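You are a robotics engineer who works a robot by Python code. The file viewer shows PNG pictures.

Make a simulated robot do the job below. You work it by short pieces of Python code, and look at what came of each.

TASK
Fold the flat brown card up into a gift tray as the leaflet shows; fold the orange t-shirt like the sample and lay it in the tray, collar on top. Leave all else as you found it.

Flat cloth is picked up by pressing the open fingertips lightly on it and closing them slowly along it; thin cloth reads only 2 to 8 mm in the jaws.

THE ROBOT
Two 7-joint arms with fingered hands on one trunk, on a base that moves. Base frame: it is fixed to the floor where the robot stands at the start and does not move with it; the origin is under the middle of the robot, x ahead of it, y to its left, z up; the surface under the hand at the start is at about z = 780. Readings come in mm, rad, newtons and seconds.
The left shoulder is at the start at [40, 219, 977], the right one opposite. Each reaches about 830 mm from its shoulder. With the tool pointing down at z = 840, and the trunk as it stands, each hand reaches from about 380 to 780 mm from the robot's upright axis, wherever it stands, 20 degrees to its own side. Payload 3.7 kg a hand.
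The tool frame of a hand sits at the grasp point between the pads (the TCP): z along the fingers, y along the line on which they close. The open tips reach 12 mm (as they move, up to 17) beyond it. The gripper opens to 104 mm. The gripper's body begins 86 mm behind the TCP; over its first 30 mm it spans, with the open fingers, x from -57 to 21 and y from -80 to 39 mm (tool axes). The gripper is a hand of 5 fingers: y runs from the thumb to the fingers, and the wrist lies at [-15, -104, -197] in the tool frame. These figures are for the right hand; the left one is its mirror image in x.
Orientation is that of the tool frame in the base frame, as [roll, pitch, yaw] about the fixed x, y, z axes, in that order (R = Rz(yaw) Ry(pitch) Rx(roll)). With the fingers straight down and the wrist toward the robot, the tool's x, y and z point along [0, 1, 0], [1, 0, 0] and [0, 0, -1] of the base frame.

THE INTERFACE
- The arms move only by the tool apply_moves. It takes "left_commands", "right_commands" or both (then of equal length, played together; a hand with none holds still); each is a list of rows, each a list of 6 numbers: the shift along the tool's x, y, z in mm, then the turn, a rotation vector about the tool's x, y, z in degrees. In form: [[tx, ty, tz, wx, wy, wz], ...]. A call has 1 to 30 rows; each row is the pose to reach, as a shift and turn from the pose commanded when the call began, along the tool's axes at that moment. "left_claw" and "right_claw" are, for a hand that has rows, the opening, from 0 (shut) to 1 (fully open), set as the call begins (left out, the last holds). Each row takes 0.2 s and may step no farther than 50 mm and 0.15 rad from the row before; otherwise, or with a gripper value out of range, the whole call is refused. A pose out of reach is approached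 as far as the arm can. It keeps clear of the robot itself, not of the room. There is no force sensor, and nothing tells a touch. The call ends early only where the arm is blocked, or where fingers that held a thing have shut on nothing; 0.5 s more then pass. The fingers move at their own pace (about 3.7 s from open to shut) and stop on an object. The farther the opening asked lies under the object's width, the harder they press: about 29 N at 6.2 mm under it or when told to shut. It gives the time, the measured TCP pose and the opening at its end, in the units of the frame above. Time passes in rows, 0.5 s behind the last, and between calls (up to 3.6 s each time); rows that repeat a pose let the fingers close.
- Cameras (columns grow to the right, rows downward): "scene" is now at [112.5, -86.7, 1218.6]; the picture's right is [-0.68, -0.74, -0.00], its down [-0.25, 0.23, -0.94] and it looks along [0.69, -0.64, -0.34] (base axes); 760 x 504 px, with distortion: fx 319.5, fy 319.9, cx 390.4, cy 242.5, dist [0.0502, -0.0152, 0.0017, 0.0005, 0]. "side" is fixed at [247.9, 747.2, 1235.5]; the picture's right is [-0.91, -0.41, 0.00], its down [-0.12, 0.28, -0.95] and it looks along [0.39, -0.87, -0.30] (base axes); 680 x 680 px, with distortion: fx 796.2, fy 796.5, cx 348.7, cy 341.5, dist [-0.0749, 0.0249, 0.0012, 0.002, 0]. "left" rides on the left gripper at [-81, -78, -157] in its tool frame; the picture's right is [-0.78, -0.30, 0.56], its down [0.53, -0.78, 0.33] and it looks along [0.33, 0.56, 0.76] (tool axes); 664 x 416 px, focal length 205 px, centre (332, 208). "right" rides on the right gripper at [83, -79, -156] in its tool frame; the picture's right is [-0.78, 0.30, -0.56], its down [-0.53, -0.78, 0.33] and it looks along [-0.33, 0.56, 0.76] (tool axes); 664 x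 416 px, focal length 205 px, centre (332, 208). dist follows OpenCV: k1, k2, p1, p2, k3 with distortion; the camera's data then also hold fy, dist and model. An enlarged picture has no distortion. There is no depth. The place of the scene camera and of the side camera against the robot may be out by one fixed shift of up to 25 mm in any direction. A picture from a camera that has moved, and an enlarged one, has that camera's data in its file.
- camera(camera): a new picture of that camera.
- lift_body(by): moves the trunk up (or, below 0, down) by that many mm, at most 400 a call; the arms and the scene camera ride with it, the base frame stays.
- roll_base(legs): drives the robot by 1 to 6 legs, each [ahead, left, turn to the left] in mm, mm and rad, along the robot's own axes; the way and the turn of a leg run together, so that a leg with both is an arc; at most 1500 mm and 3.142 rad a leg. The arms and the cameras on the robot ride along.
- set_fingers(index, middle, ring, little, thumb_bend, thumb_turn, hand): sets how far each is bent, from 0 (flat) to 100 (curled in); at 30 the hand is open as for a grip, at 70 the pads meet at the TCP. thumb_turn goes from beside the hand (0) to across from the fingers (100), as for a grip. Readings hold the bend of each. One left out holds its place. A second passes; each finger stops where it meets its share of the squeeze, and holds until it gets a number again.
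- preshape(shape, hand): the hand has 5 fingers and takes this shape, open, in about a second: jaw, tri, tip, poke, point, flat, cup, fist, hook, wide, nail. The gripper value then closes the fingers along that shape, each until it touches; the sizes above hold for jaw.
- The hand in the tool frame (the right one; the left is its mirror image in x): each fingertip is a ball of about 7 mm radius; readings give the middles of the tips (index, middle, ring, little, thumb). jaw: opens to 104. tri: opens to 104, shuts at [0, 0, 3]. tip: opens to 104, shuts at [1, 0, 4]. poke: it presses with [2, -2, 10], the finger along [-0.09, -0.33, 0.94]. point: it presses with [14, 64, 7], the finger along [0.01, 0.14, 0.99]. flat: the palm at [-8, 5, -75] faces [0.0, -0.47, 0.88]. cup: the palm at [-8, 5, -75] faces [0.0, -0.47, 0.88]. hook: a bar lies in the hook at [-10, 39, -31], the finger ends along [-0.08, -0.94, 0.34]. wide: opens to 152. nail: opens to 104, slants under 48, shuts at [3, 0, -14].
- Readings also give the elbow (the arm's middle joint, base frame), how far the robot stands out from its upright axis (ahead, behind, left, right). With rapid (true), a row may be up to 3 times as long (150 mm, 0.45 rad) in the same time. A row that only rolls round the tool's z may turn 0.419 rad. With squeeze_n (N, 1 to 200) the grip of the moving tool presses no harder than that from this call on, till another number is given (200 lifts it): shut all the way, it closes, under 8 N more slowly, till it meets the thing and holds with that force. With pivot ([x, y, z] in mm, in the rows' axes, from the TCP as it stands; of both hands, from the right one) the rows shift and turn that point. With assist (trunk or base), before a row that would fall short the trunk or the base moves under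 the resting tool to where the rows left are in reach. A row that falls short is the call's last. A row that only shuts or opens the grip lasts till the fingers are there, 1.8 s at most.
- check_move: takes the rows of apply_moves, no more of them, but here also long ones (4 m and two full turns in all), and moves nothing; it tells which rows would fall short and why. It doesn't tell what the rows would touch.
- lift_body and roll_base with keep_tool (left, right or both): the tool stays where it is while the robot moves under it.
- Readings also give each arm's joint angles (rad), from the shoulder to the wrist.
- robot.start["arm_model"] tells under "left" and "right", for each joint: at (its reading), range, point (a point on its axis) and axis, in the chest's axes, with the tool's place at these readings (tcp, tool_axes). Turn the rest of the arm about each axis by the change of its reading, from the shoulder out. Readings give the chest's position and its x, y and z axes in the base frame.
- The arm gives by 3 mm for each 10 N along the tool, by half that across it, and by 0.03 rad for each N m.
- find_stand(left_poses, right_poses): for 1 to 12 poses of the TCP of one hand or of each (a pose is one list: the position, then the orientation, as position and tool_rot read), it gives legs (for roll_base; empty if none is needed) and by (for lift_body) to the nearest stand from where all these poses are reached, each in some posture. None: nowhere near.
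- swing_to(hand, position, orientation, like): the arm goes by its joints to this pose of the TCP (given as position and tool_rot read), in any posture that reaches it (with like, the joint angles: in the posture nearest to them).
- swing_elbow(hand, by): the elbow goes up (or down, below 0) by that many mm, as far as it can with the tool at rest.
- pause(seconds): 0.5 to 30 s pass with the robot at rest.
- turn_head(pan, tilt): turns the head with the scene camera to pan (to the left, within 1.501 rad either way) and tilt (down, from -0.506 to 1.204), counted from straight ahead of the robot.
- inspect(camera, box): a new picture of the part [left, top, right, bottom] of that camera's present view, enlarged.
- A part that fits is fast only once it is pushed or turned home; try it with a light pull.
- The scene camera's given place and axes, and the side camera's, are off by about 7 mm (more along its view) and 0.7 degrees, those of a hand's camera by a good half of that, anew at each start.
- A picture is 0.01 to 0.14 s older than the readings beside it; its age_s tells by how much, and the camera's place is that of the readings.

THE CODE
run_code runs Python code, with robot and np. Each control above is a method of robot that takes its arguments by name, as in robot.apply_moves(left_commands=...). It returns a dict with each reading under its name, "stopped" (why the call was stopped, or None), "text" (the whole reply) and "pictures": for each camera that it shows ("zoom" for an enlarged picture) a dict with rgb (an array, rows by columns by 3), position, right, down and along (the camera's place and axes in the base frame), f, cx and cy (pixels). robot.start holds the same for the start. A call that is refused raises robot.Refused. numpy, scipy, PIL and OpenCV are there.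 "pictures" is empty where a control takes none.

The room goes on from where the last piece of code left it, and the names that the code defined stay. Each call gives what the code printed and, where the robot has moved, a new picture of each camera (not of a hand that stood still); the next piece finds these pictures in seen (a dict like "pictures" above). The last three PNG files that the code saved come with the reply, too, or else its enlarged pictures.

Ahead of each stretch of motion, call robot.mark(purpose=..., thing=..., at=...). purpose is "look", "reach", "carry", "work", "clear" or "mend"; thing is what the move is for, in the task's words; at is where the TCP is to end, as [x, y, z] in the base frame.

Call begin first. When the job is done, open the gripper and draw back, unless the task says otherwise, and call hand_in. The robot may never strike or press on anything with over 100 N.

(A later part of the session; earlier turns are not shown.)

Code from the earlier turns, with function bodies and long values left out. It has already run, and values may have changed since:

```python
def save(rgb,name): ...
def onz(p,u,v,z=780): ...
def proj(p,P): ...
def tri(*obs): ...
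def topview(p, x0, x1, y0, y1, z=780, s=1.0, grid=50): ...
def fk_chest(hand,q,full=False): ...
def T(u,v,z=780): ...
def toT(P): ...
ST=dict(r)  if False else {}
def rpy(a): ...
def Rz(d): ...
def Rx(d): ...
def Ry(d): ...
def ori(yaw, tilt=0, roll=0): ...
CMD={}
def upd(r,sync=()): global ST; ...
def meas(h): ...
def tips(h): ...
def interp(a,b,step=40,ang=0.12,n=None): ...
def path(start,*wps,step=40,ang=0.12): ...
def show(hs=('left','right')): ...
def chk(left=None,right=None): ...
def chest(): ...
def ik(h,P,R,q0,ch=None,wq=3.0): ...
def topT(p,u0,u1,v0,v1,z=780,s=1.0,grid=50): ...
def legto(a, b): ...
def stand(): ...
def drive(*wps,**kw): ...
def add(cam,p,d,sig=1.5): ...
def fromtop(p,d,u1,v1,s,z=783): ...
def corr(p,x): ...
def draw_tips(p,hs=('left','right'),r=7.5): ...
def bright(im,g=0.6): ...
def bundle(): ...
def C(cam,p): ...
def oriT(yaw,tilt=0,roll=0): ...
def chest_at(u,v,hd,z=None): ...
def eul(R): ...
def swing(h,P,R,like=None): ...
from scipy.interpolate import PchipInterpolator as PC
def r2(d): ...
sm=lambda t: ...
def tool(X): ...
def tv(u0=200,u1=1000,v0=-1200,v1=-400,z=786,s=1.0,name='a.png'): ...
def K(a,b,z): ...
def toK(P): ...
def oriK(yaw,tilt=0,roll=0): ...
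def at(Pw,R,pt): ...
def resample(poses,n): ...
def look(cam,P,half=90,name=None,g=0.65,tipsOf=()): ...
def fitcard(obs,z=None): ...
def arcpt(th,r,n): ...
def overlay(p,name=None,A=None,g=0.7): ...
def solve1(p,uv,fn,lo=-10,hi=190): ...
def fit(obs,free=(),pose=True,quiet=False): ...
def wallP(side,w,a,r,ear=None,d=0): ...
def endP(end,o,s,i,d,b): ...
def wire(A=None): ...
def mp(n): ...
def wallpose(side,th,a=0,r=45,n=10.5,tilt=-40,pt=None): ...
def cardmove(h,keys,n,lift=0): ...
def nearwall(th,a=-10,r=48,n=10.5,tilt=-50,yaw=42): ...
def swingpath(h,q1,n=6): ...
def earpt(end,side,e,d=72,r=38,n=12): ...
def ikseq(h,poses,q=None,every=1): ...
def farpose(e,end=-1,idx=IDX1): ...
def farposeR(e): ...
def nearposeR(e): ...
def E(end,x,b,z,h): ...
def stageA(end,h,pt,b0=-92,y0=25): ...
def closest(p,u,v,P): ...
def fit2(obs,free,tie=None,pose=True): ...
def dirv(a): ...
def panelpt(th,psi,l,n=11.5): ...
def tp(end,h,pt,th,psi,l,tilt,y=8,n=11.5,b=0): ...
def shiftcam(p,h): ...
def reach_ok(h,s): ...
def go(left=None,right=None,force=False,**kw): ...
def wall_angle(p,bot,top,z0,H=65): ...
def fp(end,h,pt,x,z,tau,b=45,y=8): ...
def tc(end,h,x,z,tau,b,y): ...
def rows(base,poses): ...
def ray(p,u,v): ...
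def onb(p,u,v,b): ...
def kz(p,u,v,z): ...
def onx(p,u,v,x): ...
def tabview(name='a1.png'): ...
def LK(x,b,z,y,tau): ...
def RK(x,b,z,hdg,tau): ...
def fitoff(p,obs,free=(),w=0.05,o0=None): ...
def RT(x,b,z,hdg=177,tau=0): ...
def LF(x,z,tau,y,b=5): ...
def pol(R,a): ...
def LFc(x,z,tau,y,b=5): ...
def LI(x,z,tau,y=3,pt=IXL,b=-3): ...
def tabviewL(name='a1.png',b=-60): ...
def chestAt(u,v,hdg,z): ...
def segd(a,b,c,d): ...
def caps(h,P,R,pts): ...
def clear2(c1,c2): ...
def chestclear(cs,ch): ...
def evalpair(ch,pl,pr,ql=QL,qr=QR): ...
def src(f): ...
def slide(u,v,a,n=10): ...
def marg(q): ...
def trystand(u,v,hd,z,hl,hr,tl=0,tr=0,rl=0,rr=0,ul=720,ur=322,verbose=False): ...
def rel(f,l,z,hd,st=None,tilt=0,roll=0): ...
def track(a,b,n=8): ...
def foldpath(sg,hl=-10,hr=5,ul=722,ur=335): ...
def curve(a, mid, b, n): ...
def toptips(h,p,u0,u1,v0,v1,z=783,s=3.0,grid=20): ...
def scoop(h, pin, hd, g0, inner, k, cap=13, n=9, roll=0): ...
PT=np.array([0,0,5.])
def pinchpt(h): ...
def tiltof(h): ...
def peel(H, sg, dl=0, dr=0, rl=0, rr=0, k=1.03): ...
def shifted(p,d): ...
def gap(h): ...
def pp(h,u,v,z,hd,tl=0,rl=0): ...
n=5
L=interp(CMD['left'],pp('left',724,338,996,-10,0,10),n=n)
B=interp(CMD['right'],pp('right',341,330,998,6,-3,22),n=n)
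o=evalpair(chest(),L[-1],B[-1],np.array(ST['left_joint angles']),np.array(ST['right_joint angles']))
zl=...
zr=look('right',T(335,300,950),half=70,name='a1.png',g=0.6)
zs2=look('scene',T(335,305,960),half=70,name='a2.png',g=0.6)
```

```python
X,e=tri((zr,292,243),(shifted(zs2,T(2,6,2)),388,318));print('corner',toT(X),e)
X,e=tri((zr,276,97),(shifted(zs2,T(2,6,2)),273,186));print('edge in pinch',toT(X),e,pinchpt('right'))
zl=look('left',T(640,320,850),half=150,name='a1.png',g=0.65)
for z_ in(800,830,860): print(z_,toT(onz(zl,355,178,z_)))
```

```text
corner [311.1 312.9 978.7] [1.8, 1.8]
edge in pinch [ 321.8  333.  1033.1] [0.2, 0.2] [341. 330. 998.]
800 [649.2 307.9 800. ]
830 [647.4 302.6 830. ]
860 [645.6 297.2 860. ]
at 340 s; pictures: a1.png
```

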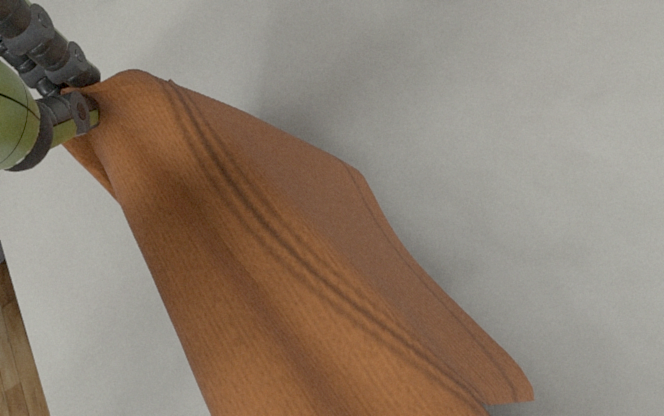

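```python
def lay(keys,n):
    k=np.array(keys,float);s=np.r_[0,np.cumsum(np.hypot(np.diff(k[:,0]),np.diff(k[:,1])))];t=sm(np.arange(1,n+1)/n)*s[-1]
    return PC(s,k)(t)
#      v    H   rollL tiltL hdL rollR tiltR
keys=[(338,211,10,0,-10,22,-3),(322,181,10,0,-10,24,-3),(294,158,12,-2,-11,26,-3),(260,133,14,-4,-12,28,-3),(215,95,18,-8,-13,32,-3),(175,62,22,-12,-14,35,-3),(142,38,24,-14,-15,35,-3),(118,29,24,-15,-15,35,-3),(98,27,22,-15,-15,35,-3)]
W=lay(keys,22)
L=[pp('left',724,w[0],785+w[1],w[4],w[3],w[2]) for w in W];B=[pp('right',341,w[0]-8,787+w[1],6,w[6],w[5]) for w in W]
print(robot.check_move(left_commands=rows(CMD['left'],L),right_commands=rows(CMD['right'],B))['text'][:700])
ikseq('left',L,every=5);ikseq('right',B,every=5)
for h,s in(('left',L),('right',B)):
    P,R=s[-1];print(np.round([toT(P+R@np.array(t)) for t in ST[h+'_fingertips']]))
```

```text
every row is in reach
left fingertips at the last pose, as now bent (base frame): [[700.0, 212.0, 811.0], [699.0, 227.0, 816.0], [696.0, 241.0, 826.0], [694.0, 251.0, 843.0], [687.0, 218.0, 810.0]]
right fingertips at the last pose, as now bent (base frame): [[322.0, 150.0, 818.0], [329.0, 138.0, 808.0], [328.0, 121.0, 801.0], [335.0, 102.0, 803.0], [310.0, 141.0, 814.0]]
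   [1.39, 1.14, -1.11, 1.64, 0.87, -1.64, 0.89] 0.0 [ 508.4  592.8 1107.4]
   [1.32, 1.04, -1.18, 1.61, 0.76, -1.58, 0.97] 0.0 [ 514.9  563.4 1090.3]
   [1.28, 0.82, -1.28, 1.48, 0.55, -1.55, 1.07] 0.0 [ 518.6  496.9 1064.5]
   [1.23, 0.55, -1.4, 1.2, 0.35, -1.49, 1.16] 0.0 [ 501.5  416.3 1036.6]
   [1.23, 0.34, -1.43, 0.9, 0.3, -1.38, 1.18] 0.0 [ 475.1  355.6 1027.3]
   [1.23, 0.33, -1.42, 0.88, 0.3, -1.36, 1.19] 0.0 [ 472.8  351.1 1027.5]
   [1.15, -0.05, -1.13, 2.09, 0.93, -1.5, 1.11] 0.0 [ 134.9    1.1 1007.6]
   [1.02, 0.12, -1.14, 2.11, 0.93, -1.35, 0.98] 0.0 [ 83.7 -27.  970.4]
   [0.88, 0.35, -1.09, 2.02, 1.08, -1.13, 0.69] 0.0 [ 10.9 -53.9 943.1]
   [0.78, 0.47, -1.04, 1.83, 1.31, -0.99, 0.33] 0.0 [-35.7 -61.  931.1]
   [0.77, 0.51, -0.99, 1.68, 1.46, -0.99, 0.1] 0.0 [-48.3 -66.1 933.8]
   [0.78, 0.51, -0.98, 1.66, 1.48, -1.0, 0.07] 0.0 [-48.8 -67.1 935. ]
[[725.  92. 811.]
 [727. 108. 816.]
 [726. 122. 827.]
 [725. 132. 843.]
 [714. 101. 811.]]
[[343.  94. 818.]
 [348.  84. 808.]
 [344.  65. 801.]
 [348.  45. 803.]
 [329.  89. 814.]]
at 340 s; pictures: scene, side
```

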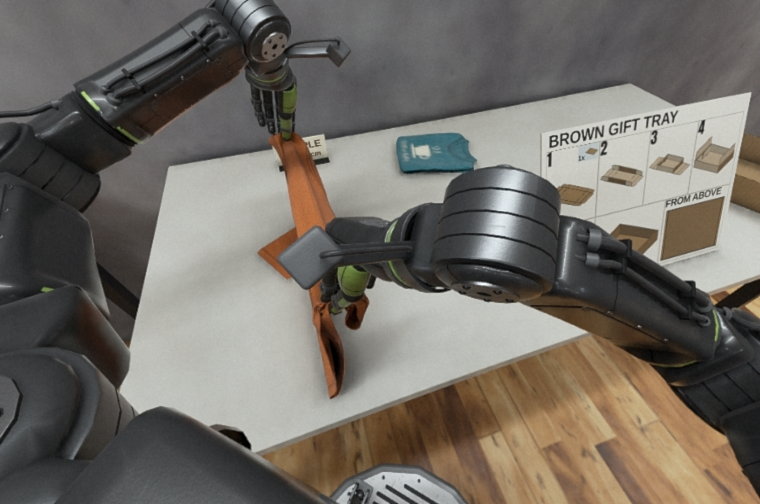

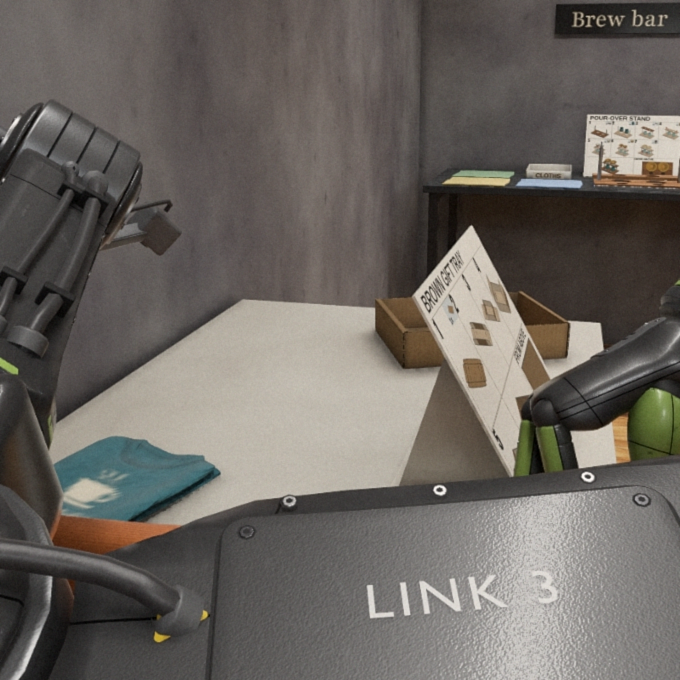

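```python
robot.mark(purpose='work',thing='orange t-shirt',at=[float(x) for x in B[-1][0]])
r=go(L[:12],B[:12],force=True)
print(gap('left'),gap('right'))
zl=look('left',T(640,220,810),half=150,name='a1.png',g=0.65)
zs=look('scene',T(530,220,820),half=220,name='a2.png',g=0.7)
```

```text
left T [722.1 213.4 882.7] err [-0.9  1.2 -0.9] rot err [ 0.1 -0.2 -0. ] open 0.0 elbowT [ 512.9  483.8 1058.1] q [1.25, 0.78, -1.28, 1.44, 0.5, -1.54, 1.09]
right T [341.4 203.2 886.3] err [0.4 0.3 1.2] rot err [-0.  -0.1 -0.1] open 0.0 elbowT [ -1.5 -63.5 947.2] q [0.89, 0.38, -1.12, 1.99, 1.12, -1.06, 0.65]
[14.1 15.5] [14.2 18.3]
at 343 s; pictures: scene, right, left, side, a1.png, a2.png
```

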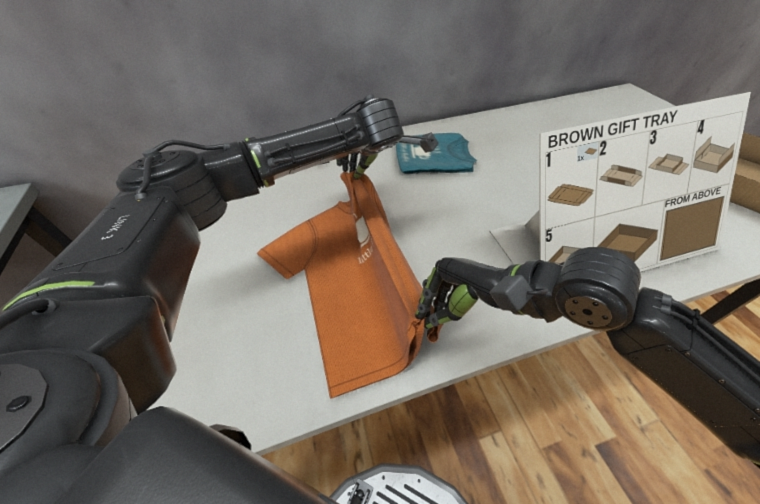

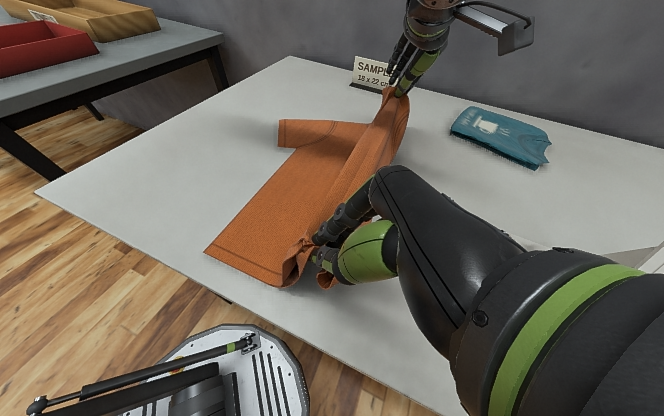

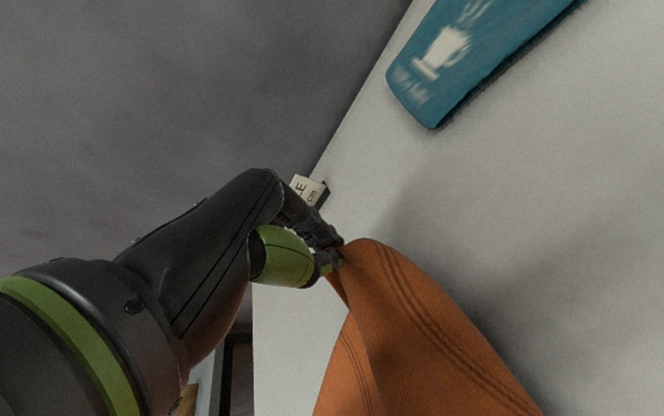

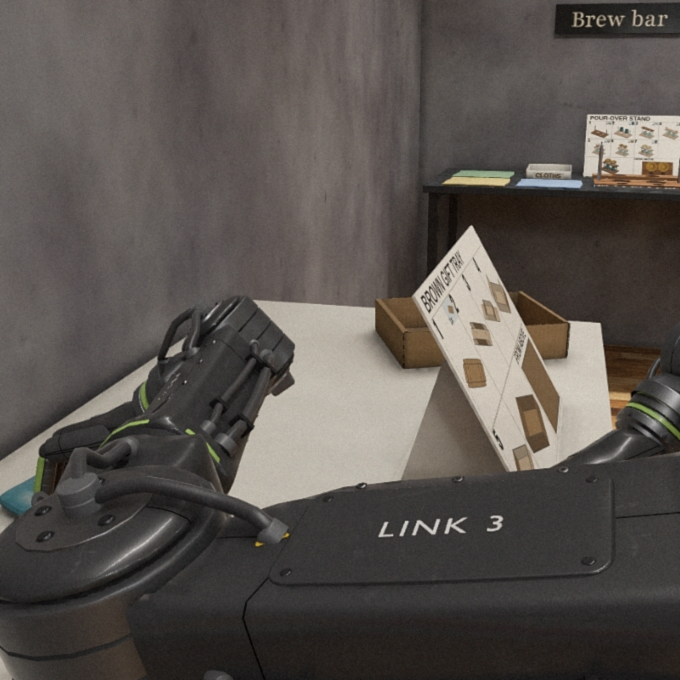

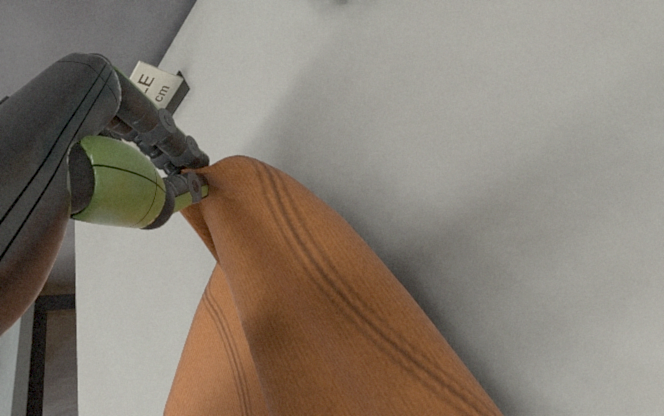

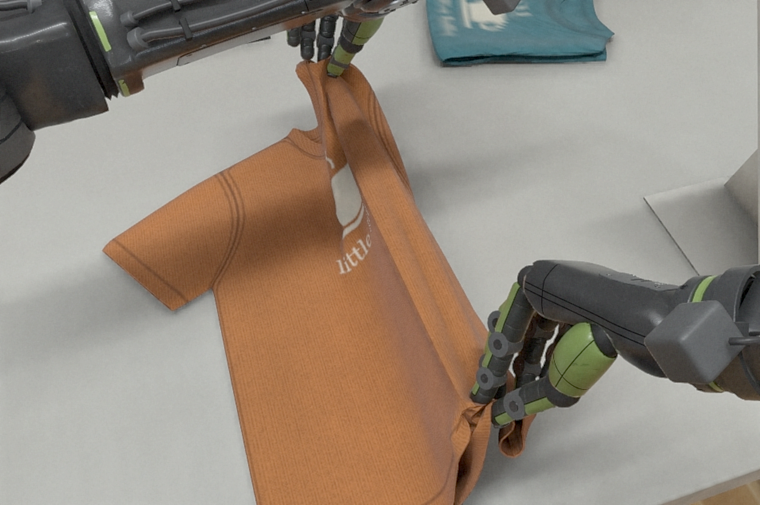

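```python
r=go(L[12:],B[12:],force=True)
print(gap('left'),gap('right'))
zl=look('left',T(680,110,800),half=110,name='a1.png',g=0.65)
zs=look('scene',T(530,170,800),half=230,g=0.7);save(topT(zs,250,820,-40,480,790,1.4),'a2.png')
zr=look('right',T(340,110,800),half=90,name='a3.png',g=0.6)
```

```text
left T [721.3  96.7 816.1] err [-1.   0.2 -0.4] rot err [ 0.3 -0.1 -0.2] open 0.0 elbowT [ 470.7  353.  1026.9] q [1.22, 0.34, -1.4, 0.9, 0.29, -1.37, 1.18]
right T [341.7  87.4 819.3] err [0.6 0.3 1.2] rot err [-0.2  0.2  0. ] open 0.0 elbowT [-50.  -74.7 940.8] q [0.81, 0.52, -1.03, 1.67, 1.49, -0.96, 0.1]
[13.7 15.2] [14.2 18.3]
at 348 s; pictures: scene, right, left, side, a1.png, a2.png, a3.png
```

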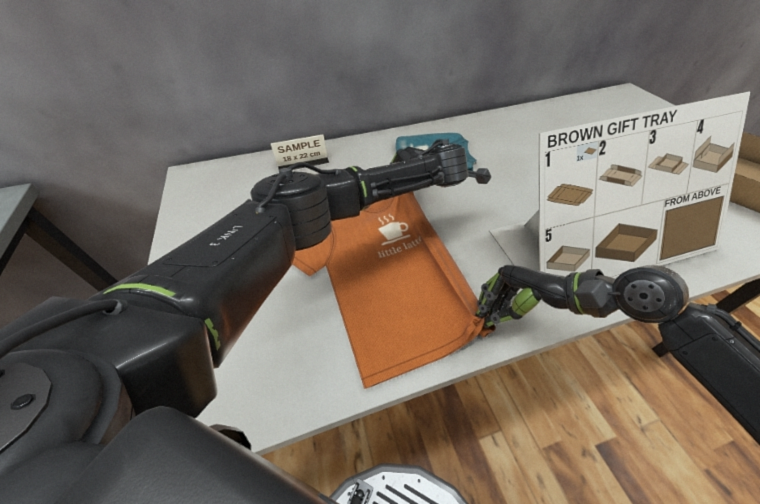

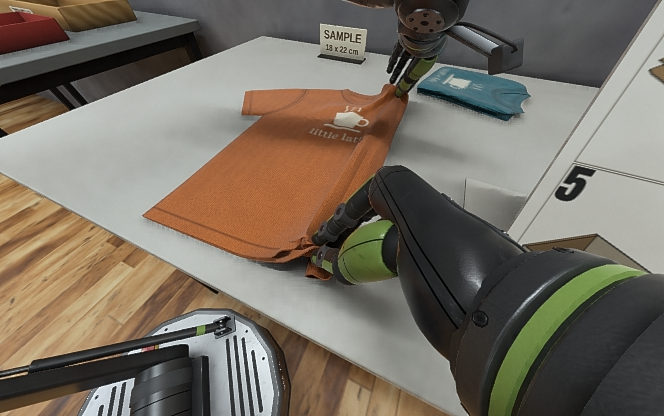

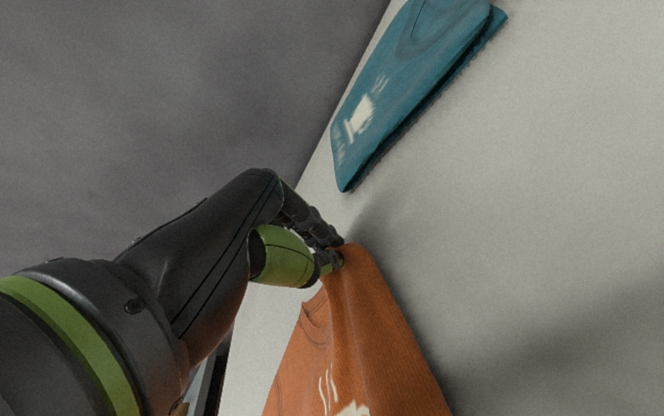

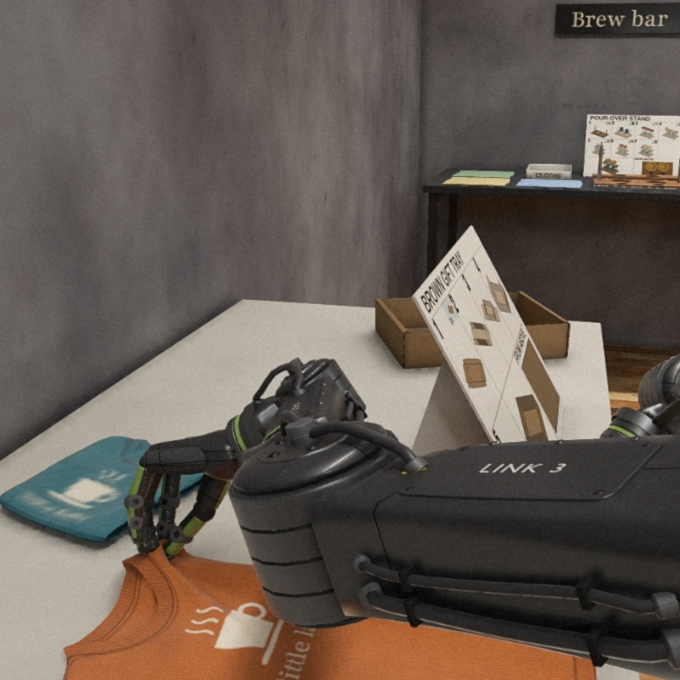

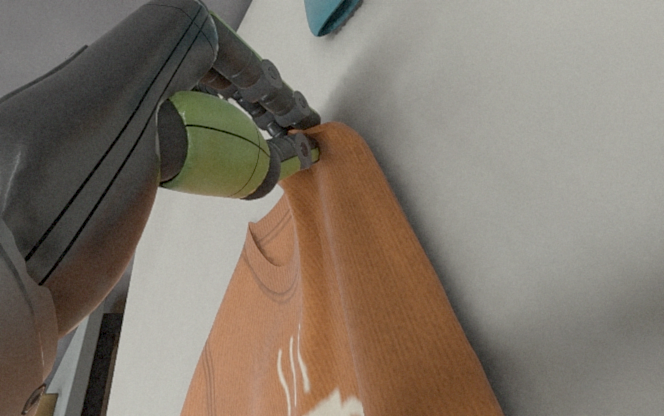

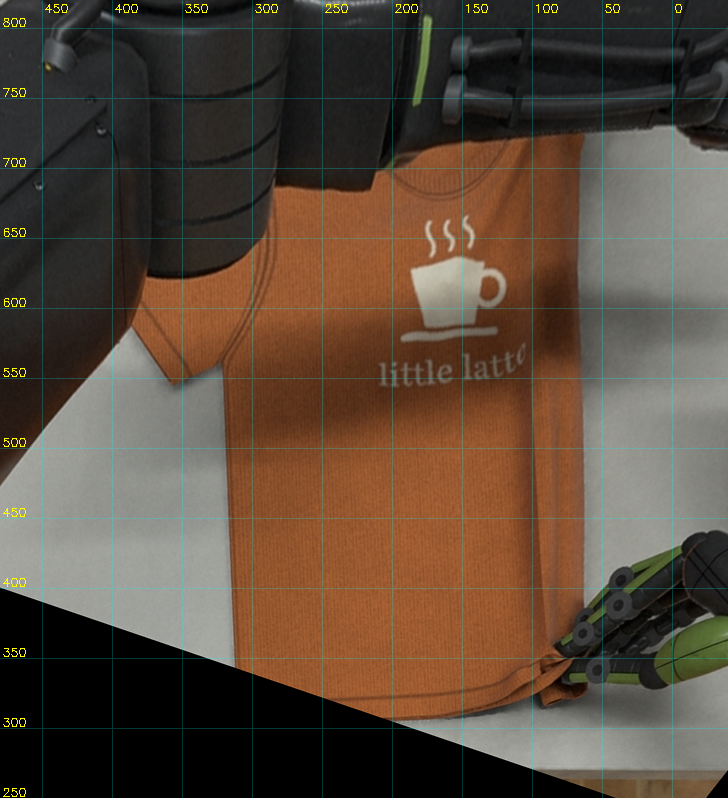

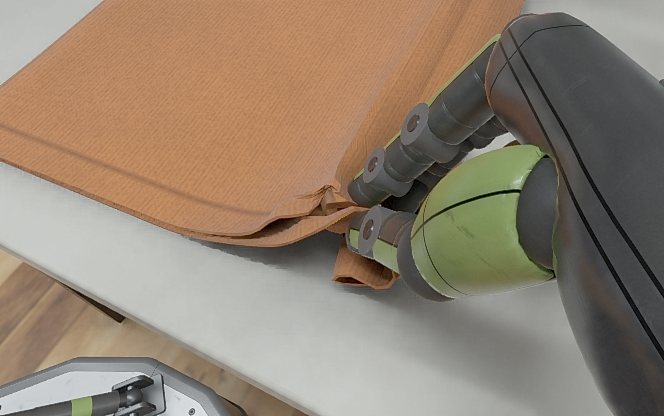

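```python
L=interp(CMD['left'],pp('left',725,84,796,-15,-10,12),n=4);B=interp(CMD['right'],pp('right',339,76,800,6,-3,18),n=4)
robot.mark(purpose='work',thing='orange t-shirt',at=[float(x) for x in B[-1][0]])
r=go(L,B)
Pl,Rl=CMD['left'];Pr,Rr_=CMD['right']
L=[(Pl+T(2.5*i,0,dz),Rl) for i,dz in zip(range(1,7),(0,0,2,6,16,34))]
B=[(Pr+T(-2.8*i,0,dz),Rr_) for i,dz in zip(range(1,7),(0,0,2,6,16,34))]
L+=curve(L[-1],T(735,130,880),(T(715,232,835),oriT(8,2)),10)
B+=curve(B[-1],T(320,110,880),(T(326,226,835),oriT(6,-2)),10)
print(robot.check_move(left_commands=rows(CMD['left'],L),right_commands=rows(CMD['right'],B))['text'][:100])
robot.mark(purpose='reach',thing='orange t-shirt',at=[float(x) for x in B[-1][0]])
r=go(L,B,lc=0.42,rc=0.5)
zs=look('scene',T(530,190,790),half=230,name='a1.png',g=0.75);save(topT(zs,250,820,-40,480,786,1.4),'a2.png')
```

```text
left T [722.9  83.4 801. ] err [-1.   0.2  0.2] rot err [ 0.2 -0.2  0.1] open 0.0 elbowT [ 474.8  364.6 1023.1] q [1.2, 0.38, -1.31, 0.88, 0.39, -1.22, 1.15]
right T [340.2  75.3 806.7] err [1.3 0.8 2. ] rot err [-0.1  0.  -0.3] open 0.0 elbowT [-50.2 -81.8 951.1] q [0.86, 0.55, -1.12, 1.81, 1.13, -0.97, 0.26]
every row is in reach
left fingertips at the last pose, as now bent (base frame): [[670.0, 343.0, 83
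left T [715.1 233.1 833.8] err [ 0.1  1.1 -1.2] rot err [-0.  -0.2 -0.2] open 43.7 elbowT [ 505.6  507.5 1033.9] q [1.1, 0.83, -1.13, 1.4, 0.65, -1.5, 1.42]
right T [325.8 226.1 834.6] err [-0.2  0.1 -0.4] rot err [-0.1 -0.1 -0.1] open 51.4 elbowT [ 51.  -27.6 939.1] q [0.92, 0.19, -1.39, 2.13, 0.49, -1.47, 0.84]
at 354 s; pictures: scene, right, left, side, a1.png, a2.png
```

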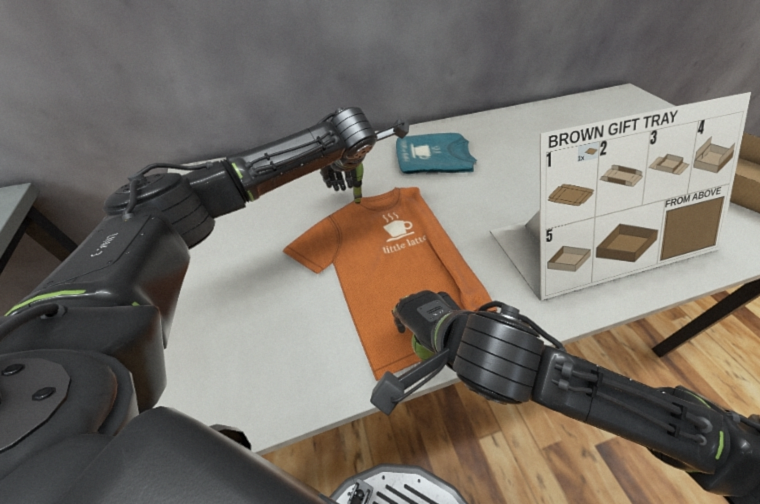

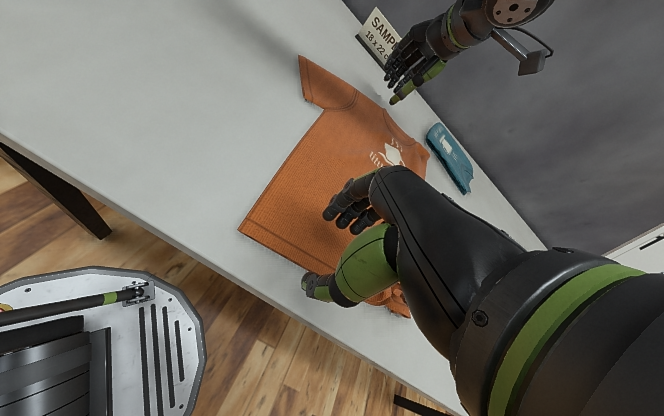

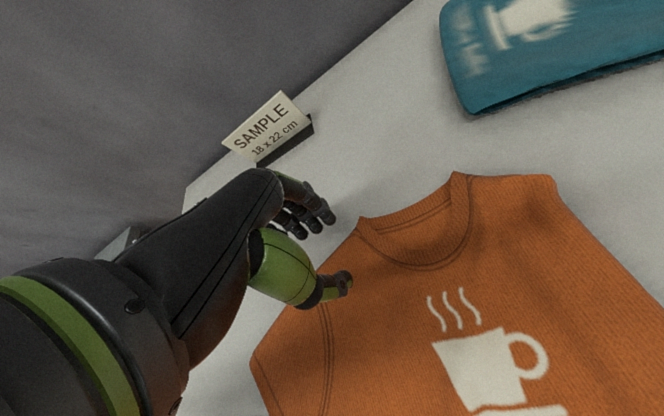

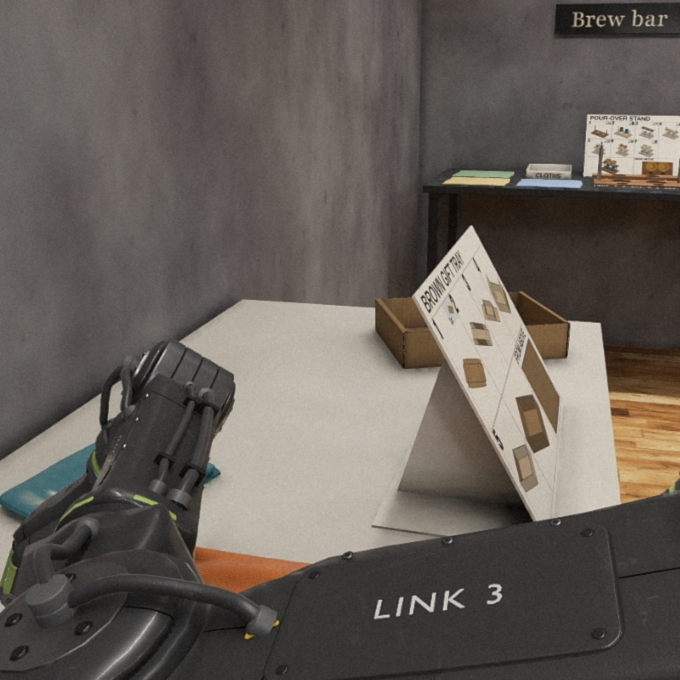

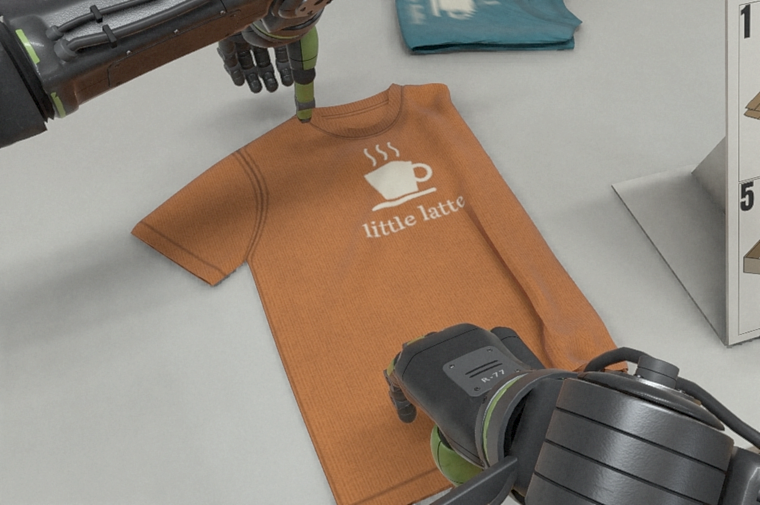

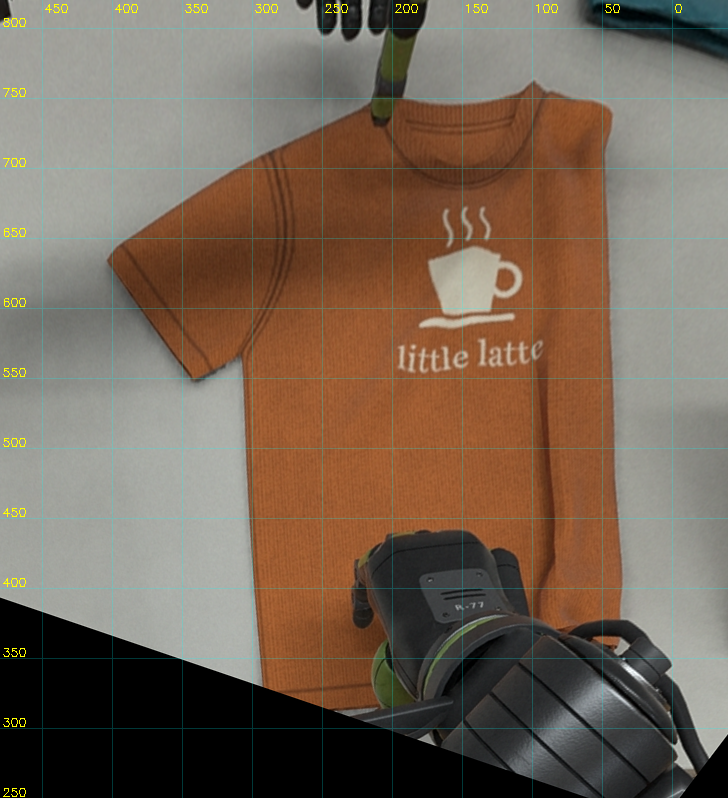

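```python
pl2=C('left',robot.camera(camera='left')['pictures']['left']);pr2=C('right',robot.camera(camera='right')['pictures']['right'])
save(np.hstack([toptips('left',pl2,560,790,20,370,784,2.2),toptips('right',pr2,250,480,20,340,784,2.2)]),'a1.png')
z1=look('right',T(330,80,790),half=60,name='a2.png',g=0.6)
z2=look('right',T(310,250,786),half=50,name='a3.png',g=0.6)
```

```text
at 354 s; pictures: a1.png, a2.png, a3.png
```

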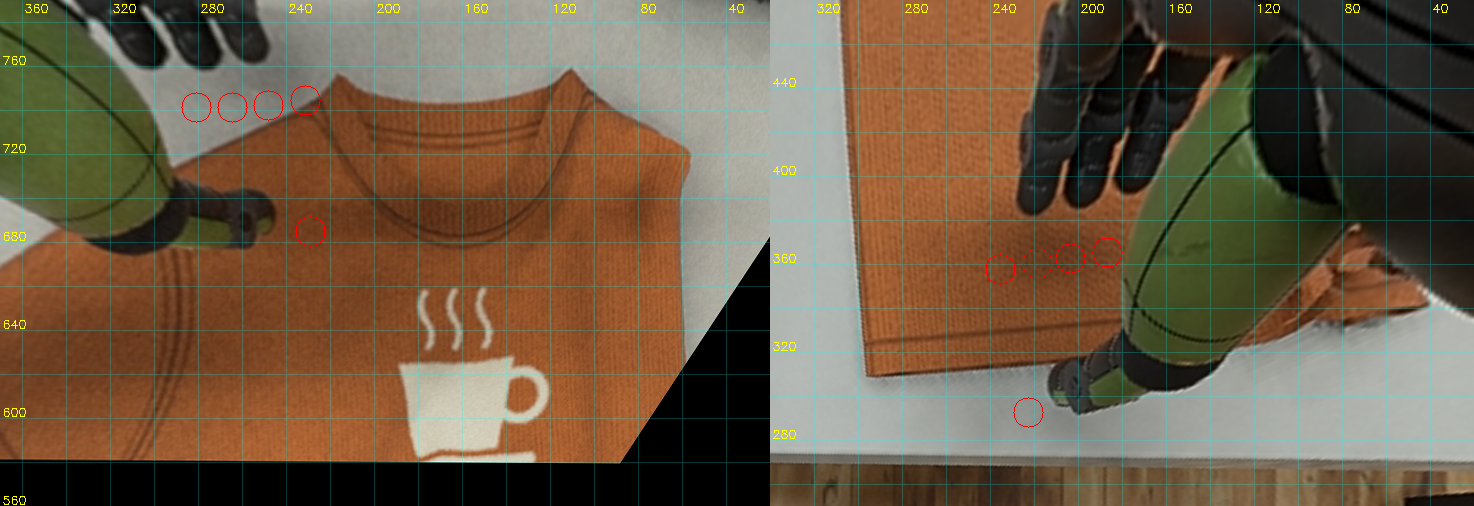

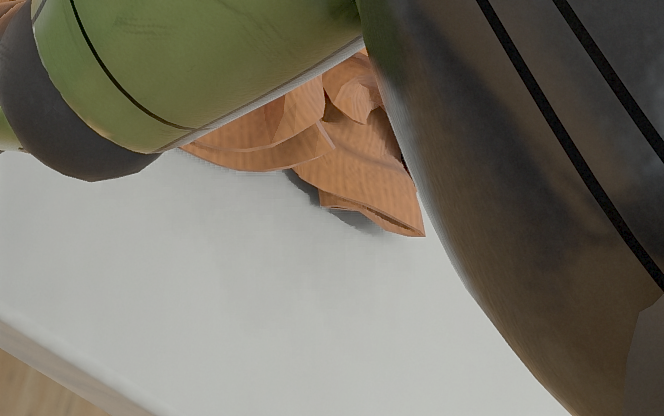

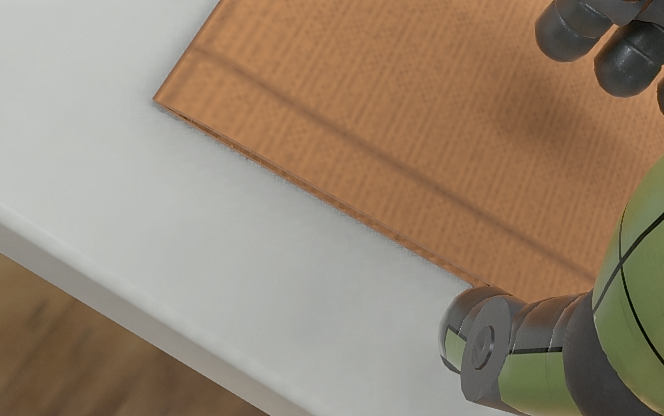

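```python
Pf,Rf=at(T(371,213,787.8),oriT(5,-1.8),[0,33,4.5])
Pl,Rl=at(T(691,235,788.5),oriT(14,2.3),[0,-30,3.0])
B=path(CMD['right'],(Pf+[0,0,14],Rf,14))+[(Pf+[0,0,d],Rf) for d in(7,3,0)]
L=interp(CMD['left'],(Pl+[0,0,14],Rl),n=len(B)-3)+[(Pl+[0,0,d],Rl) for d in(7,3,0)]
robot.mark(purpose='reach',thing='orange t-shirt',at=[float(x) for x in B[-1][0]])
r=go(L,B)
for h in('left','right'): print(ST[h+'_fingertips'],np.round([toT(t) for t in tips(h)],1).tolist())
zl=look('left',meas('left')[0]+[0,0,-5],half=50,name='a1.png',g=0.7)
zr=look('right',meas('right')[0]+[0,0,-5],half=50,name='a2.png',g=0.7)
```

```text
left T [720.2 242.9 791.8] err [-0.   0.6  1.5] rot err [-0.3 -0.2 -0.1] open 43.7 elbowT [ 500.6  501.3 1017. ] q [1.04, 0.8, -1.13, 1.31, 0.6, -1.46, 1.51]
right T [337.7 210.3 792.8] err [-0.3  0.2  1.5] rot err [-0.1 -0.1 -0.1] open 51.4 elbowT [ 34.  -26.9 926. ] q [0.86, 0.22, -1.42, 2.02, 0.44, -1.34, 0.8]
[[-5.9, 29.0, 3.7], [11.1, 28.8, 4.0], [27.1, 30.1, -0.1], [43.3, 32.2, -11.5], [0.3, -30.3, 3.1]] [[749.6, 244.2, 787.1], [745.2, 260.6, 786.8], [742.7, 276.5, 790.8], [741.2, 292.8, 802.0], [690.6, 235.7, 789.7]]
[[5.6, 32.4, 3.3], [-11.4, 33.1, 4.7], [-26.7, 34.1, 0.0], [-43.6, 35.3, -11.8], [0.0, -33.7, 2.8]] [[369.6, 218.8, 790.5], [371.9, 201.9, 789.2], [374.1, 186.8, 794.0], [376.4, 170.1, 805.8], [304.3, 207.3, 788.9]]
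at 355 s; pictures: scene, right, left, side, a1.png, a2.png
```

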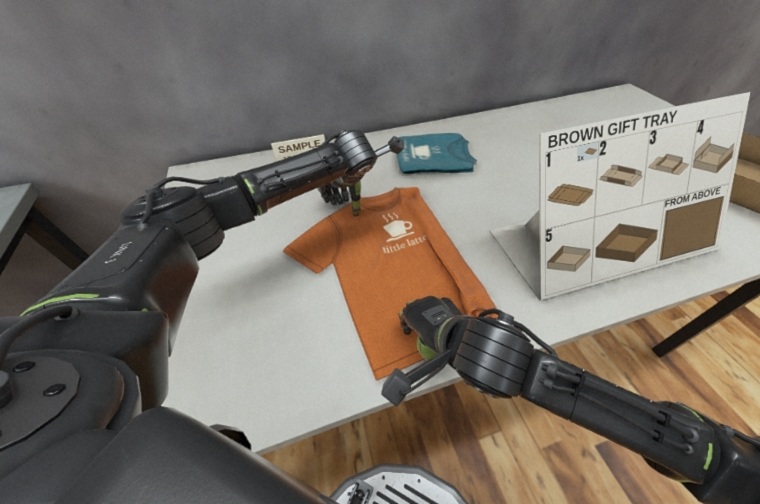

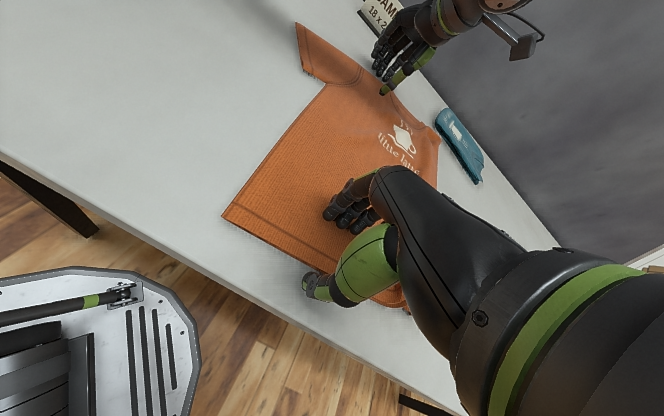

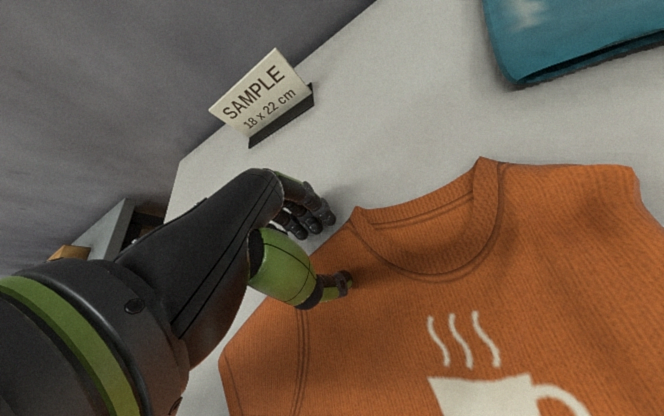

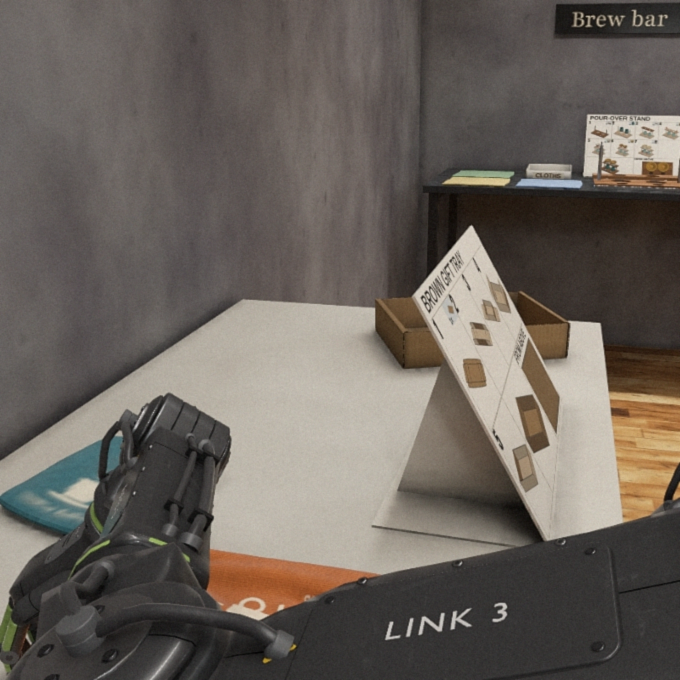

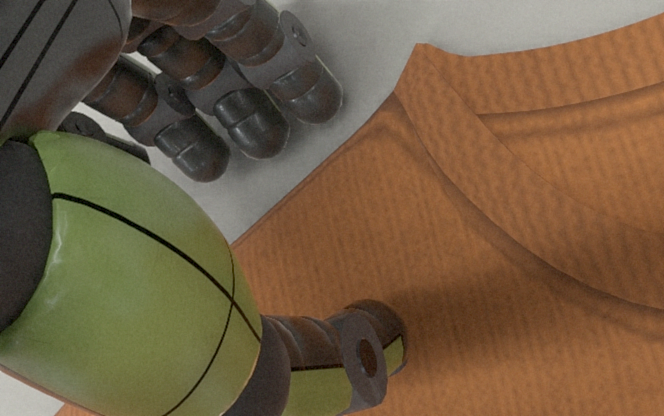

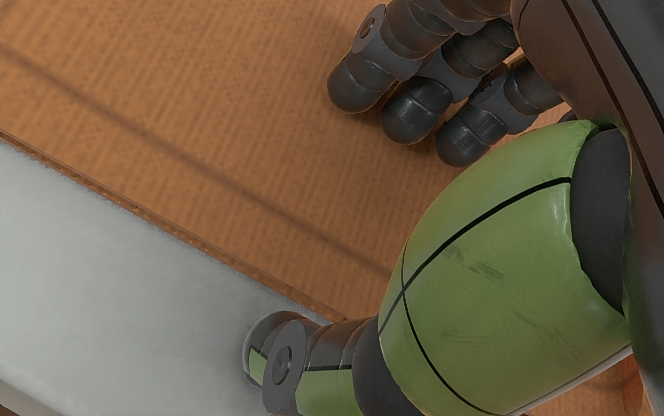

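```python
L=scoop('left',(690.6,235,787.6),14,30,'t',1.8,n=10)
B=scoop('right',(371,213,786.2),5,33.5,'f',2.0,cap=7,n=10)
robot.mark(purpose='reach',thing='orange t-shirt',at=[float(x) for x in B[-1][0]])
r=go(L,B,lc=0.0,rc=0.0,squeeze_n=25)
print(gap('left'),gap('right'))
zl=look('left',meas('left')[0]+[0,0,-5],half=50,name='a1.png',g=0.7)
zr=look('right',meas('right')[0]+[0,0,-5],half=45,name='a2.png',g=0.55)
```

```text
left T [700.7 237.7 792.1] err [0.7 0.3 2.4] rot err [-0.  -0.5 -0.2] open 0.0 elbowT [ 499.8  503.4 1014.9] q [1.03, 0.8, -1.1, 1.35, 0.65, -1.5, 1.52]
right T [360.4 212.5 792.7] err [-0.7  0.4  3. ] rot err [ 0.6 -0.1  0.1] open 5.7 elbowT [ 39.  -20.7 923. ] q [0.85, 0.2, -1.42, 1.97, 0.38, -1.27, 0.79]
[16.1 16.3] [17.  21.2]
at 358 s; pictures: scene, right, left, side, a1.png, a2.png
```

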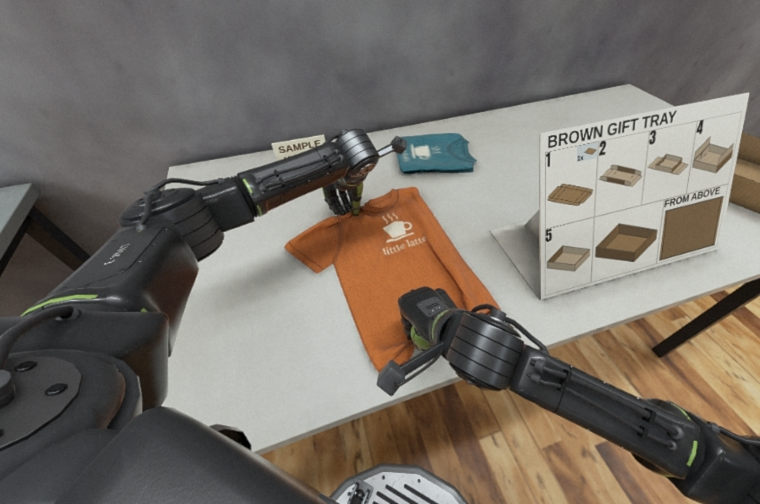

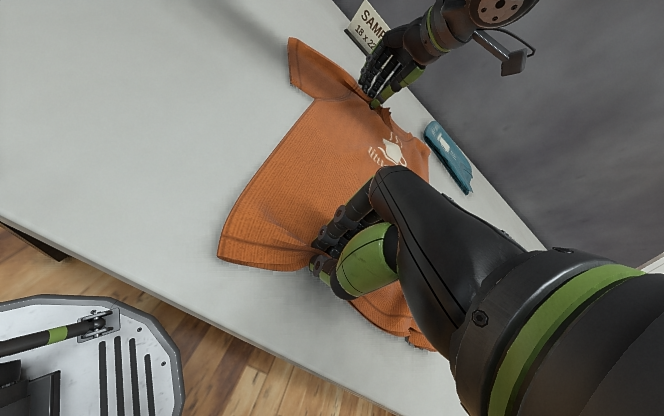

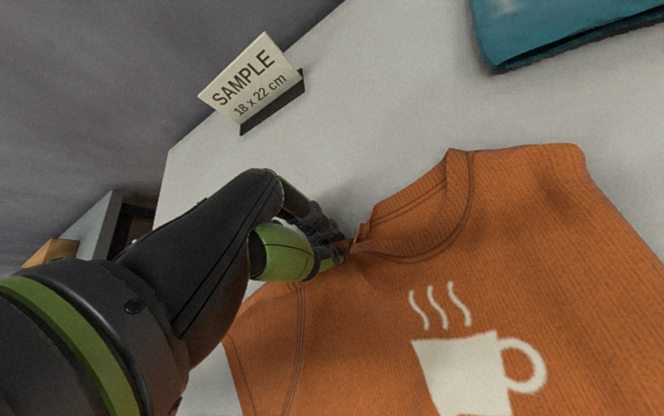

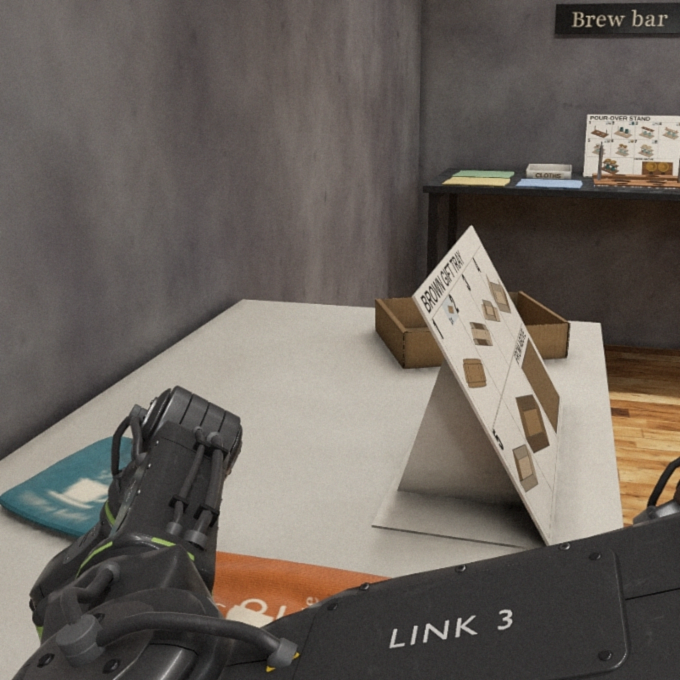

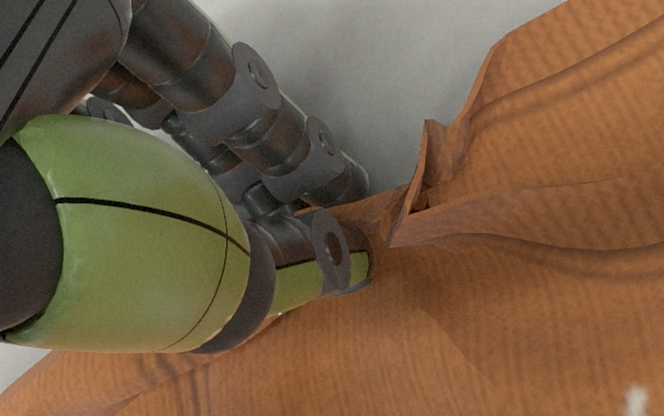

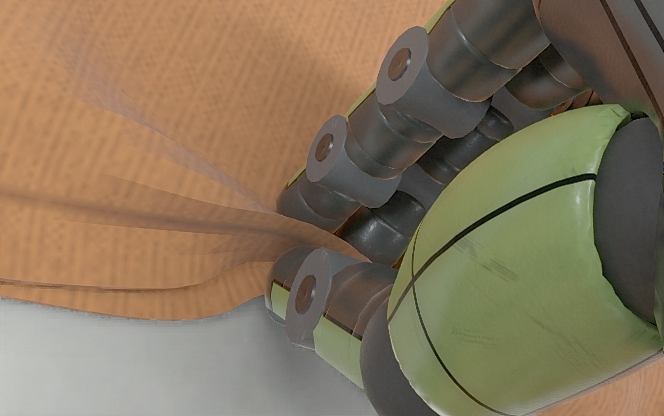

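```python
print(ST['right_fingertips'],ST['right_bend'])
PL0,PR0=pinchpt('left'),pinchpt('right');tl0,tr0=tiltof('left'),tiltof('right');print(PL0,PR0,tl0,tr0)
seq=[(0,1.5),(0,2.5),(0,3),(1,8),(7,18),(19,30),(33,42),(46,53)]
L=[pp('left',PL0[0]+0.08*d,PL0[1]-d,PL0[2]+H,14,tl0*(1-H/60)) for d,H in seq]
B=[pp('right',PR0[0]-0.08*d,PR0[1]-d,PR0[2]+H,5,tr0) for d,H in seq]
robot.mark(purpose='work',thing='orange t-shirt',at=[float(x) for x in B[-1][0]])
r=go(L,B)
print(gap('left'),gap('right'))
zr=look('right',meas('right')[0]+[0,0,-15],half=70,name='a1.png',g=0.6)
```

```text
[[6.0, -3.9, 1.9], [-10.9, -1.4, 1.5], [-27.1, -1.0, -0.1], [-42.9, 2.1, -11.7], [-0.3, -19.7, 2.0]] [73.0, 72.0, 72.0, 72.0, 58.0, 100.0]
[699.6 237.2 784.7] [361.6 212.2 784.7] 5.436173663809516 -6.042328419054104
left T [702.9 192.  842.6] err [-0.4  0.8 -0.1] rot err [ 0.  -0.2 -0.1] open 0.0 elbowT [ 505.   461.1 1032.9] q [1.16, 0.69, -1.15, 1.31, 0.59, -1.61, 1.53]
right T [356.3 165.5 841.7] err [-1.1 -0.7 -1. ] rot err [ 0.  -0.1  0.2] open 0.0 elbowT [ 26.2 -56.  954.1] q [0.96, 0.31, -1.32, 2.06, 0.55, -1.3, 0.74]
[15.1 15.6] [15.5 18.7]
at 361 s; pictures: scene, right, left, side, a1.png
```

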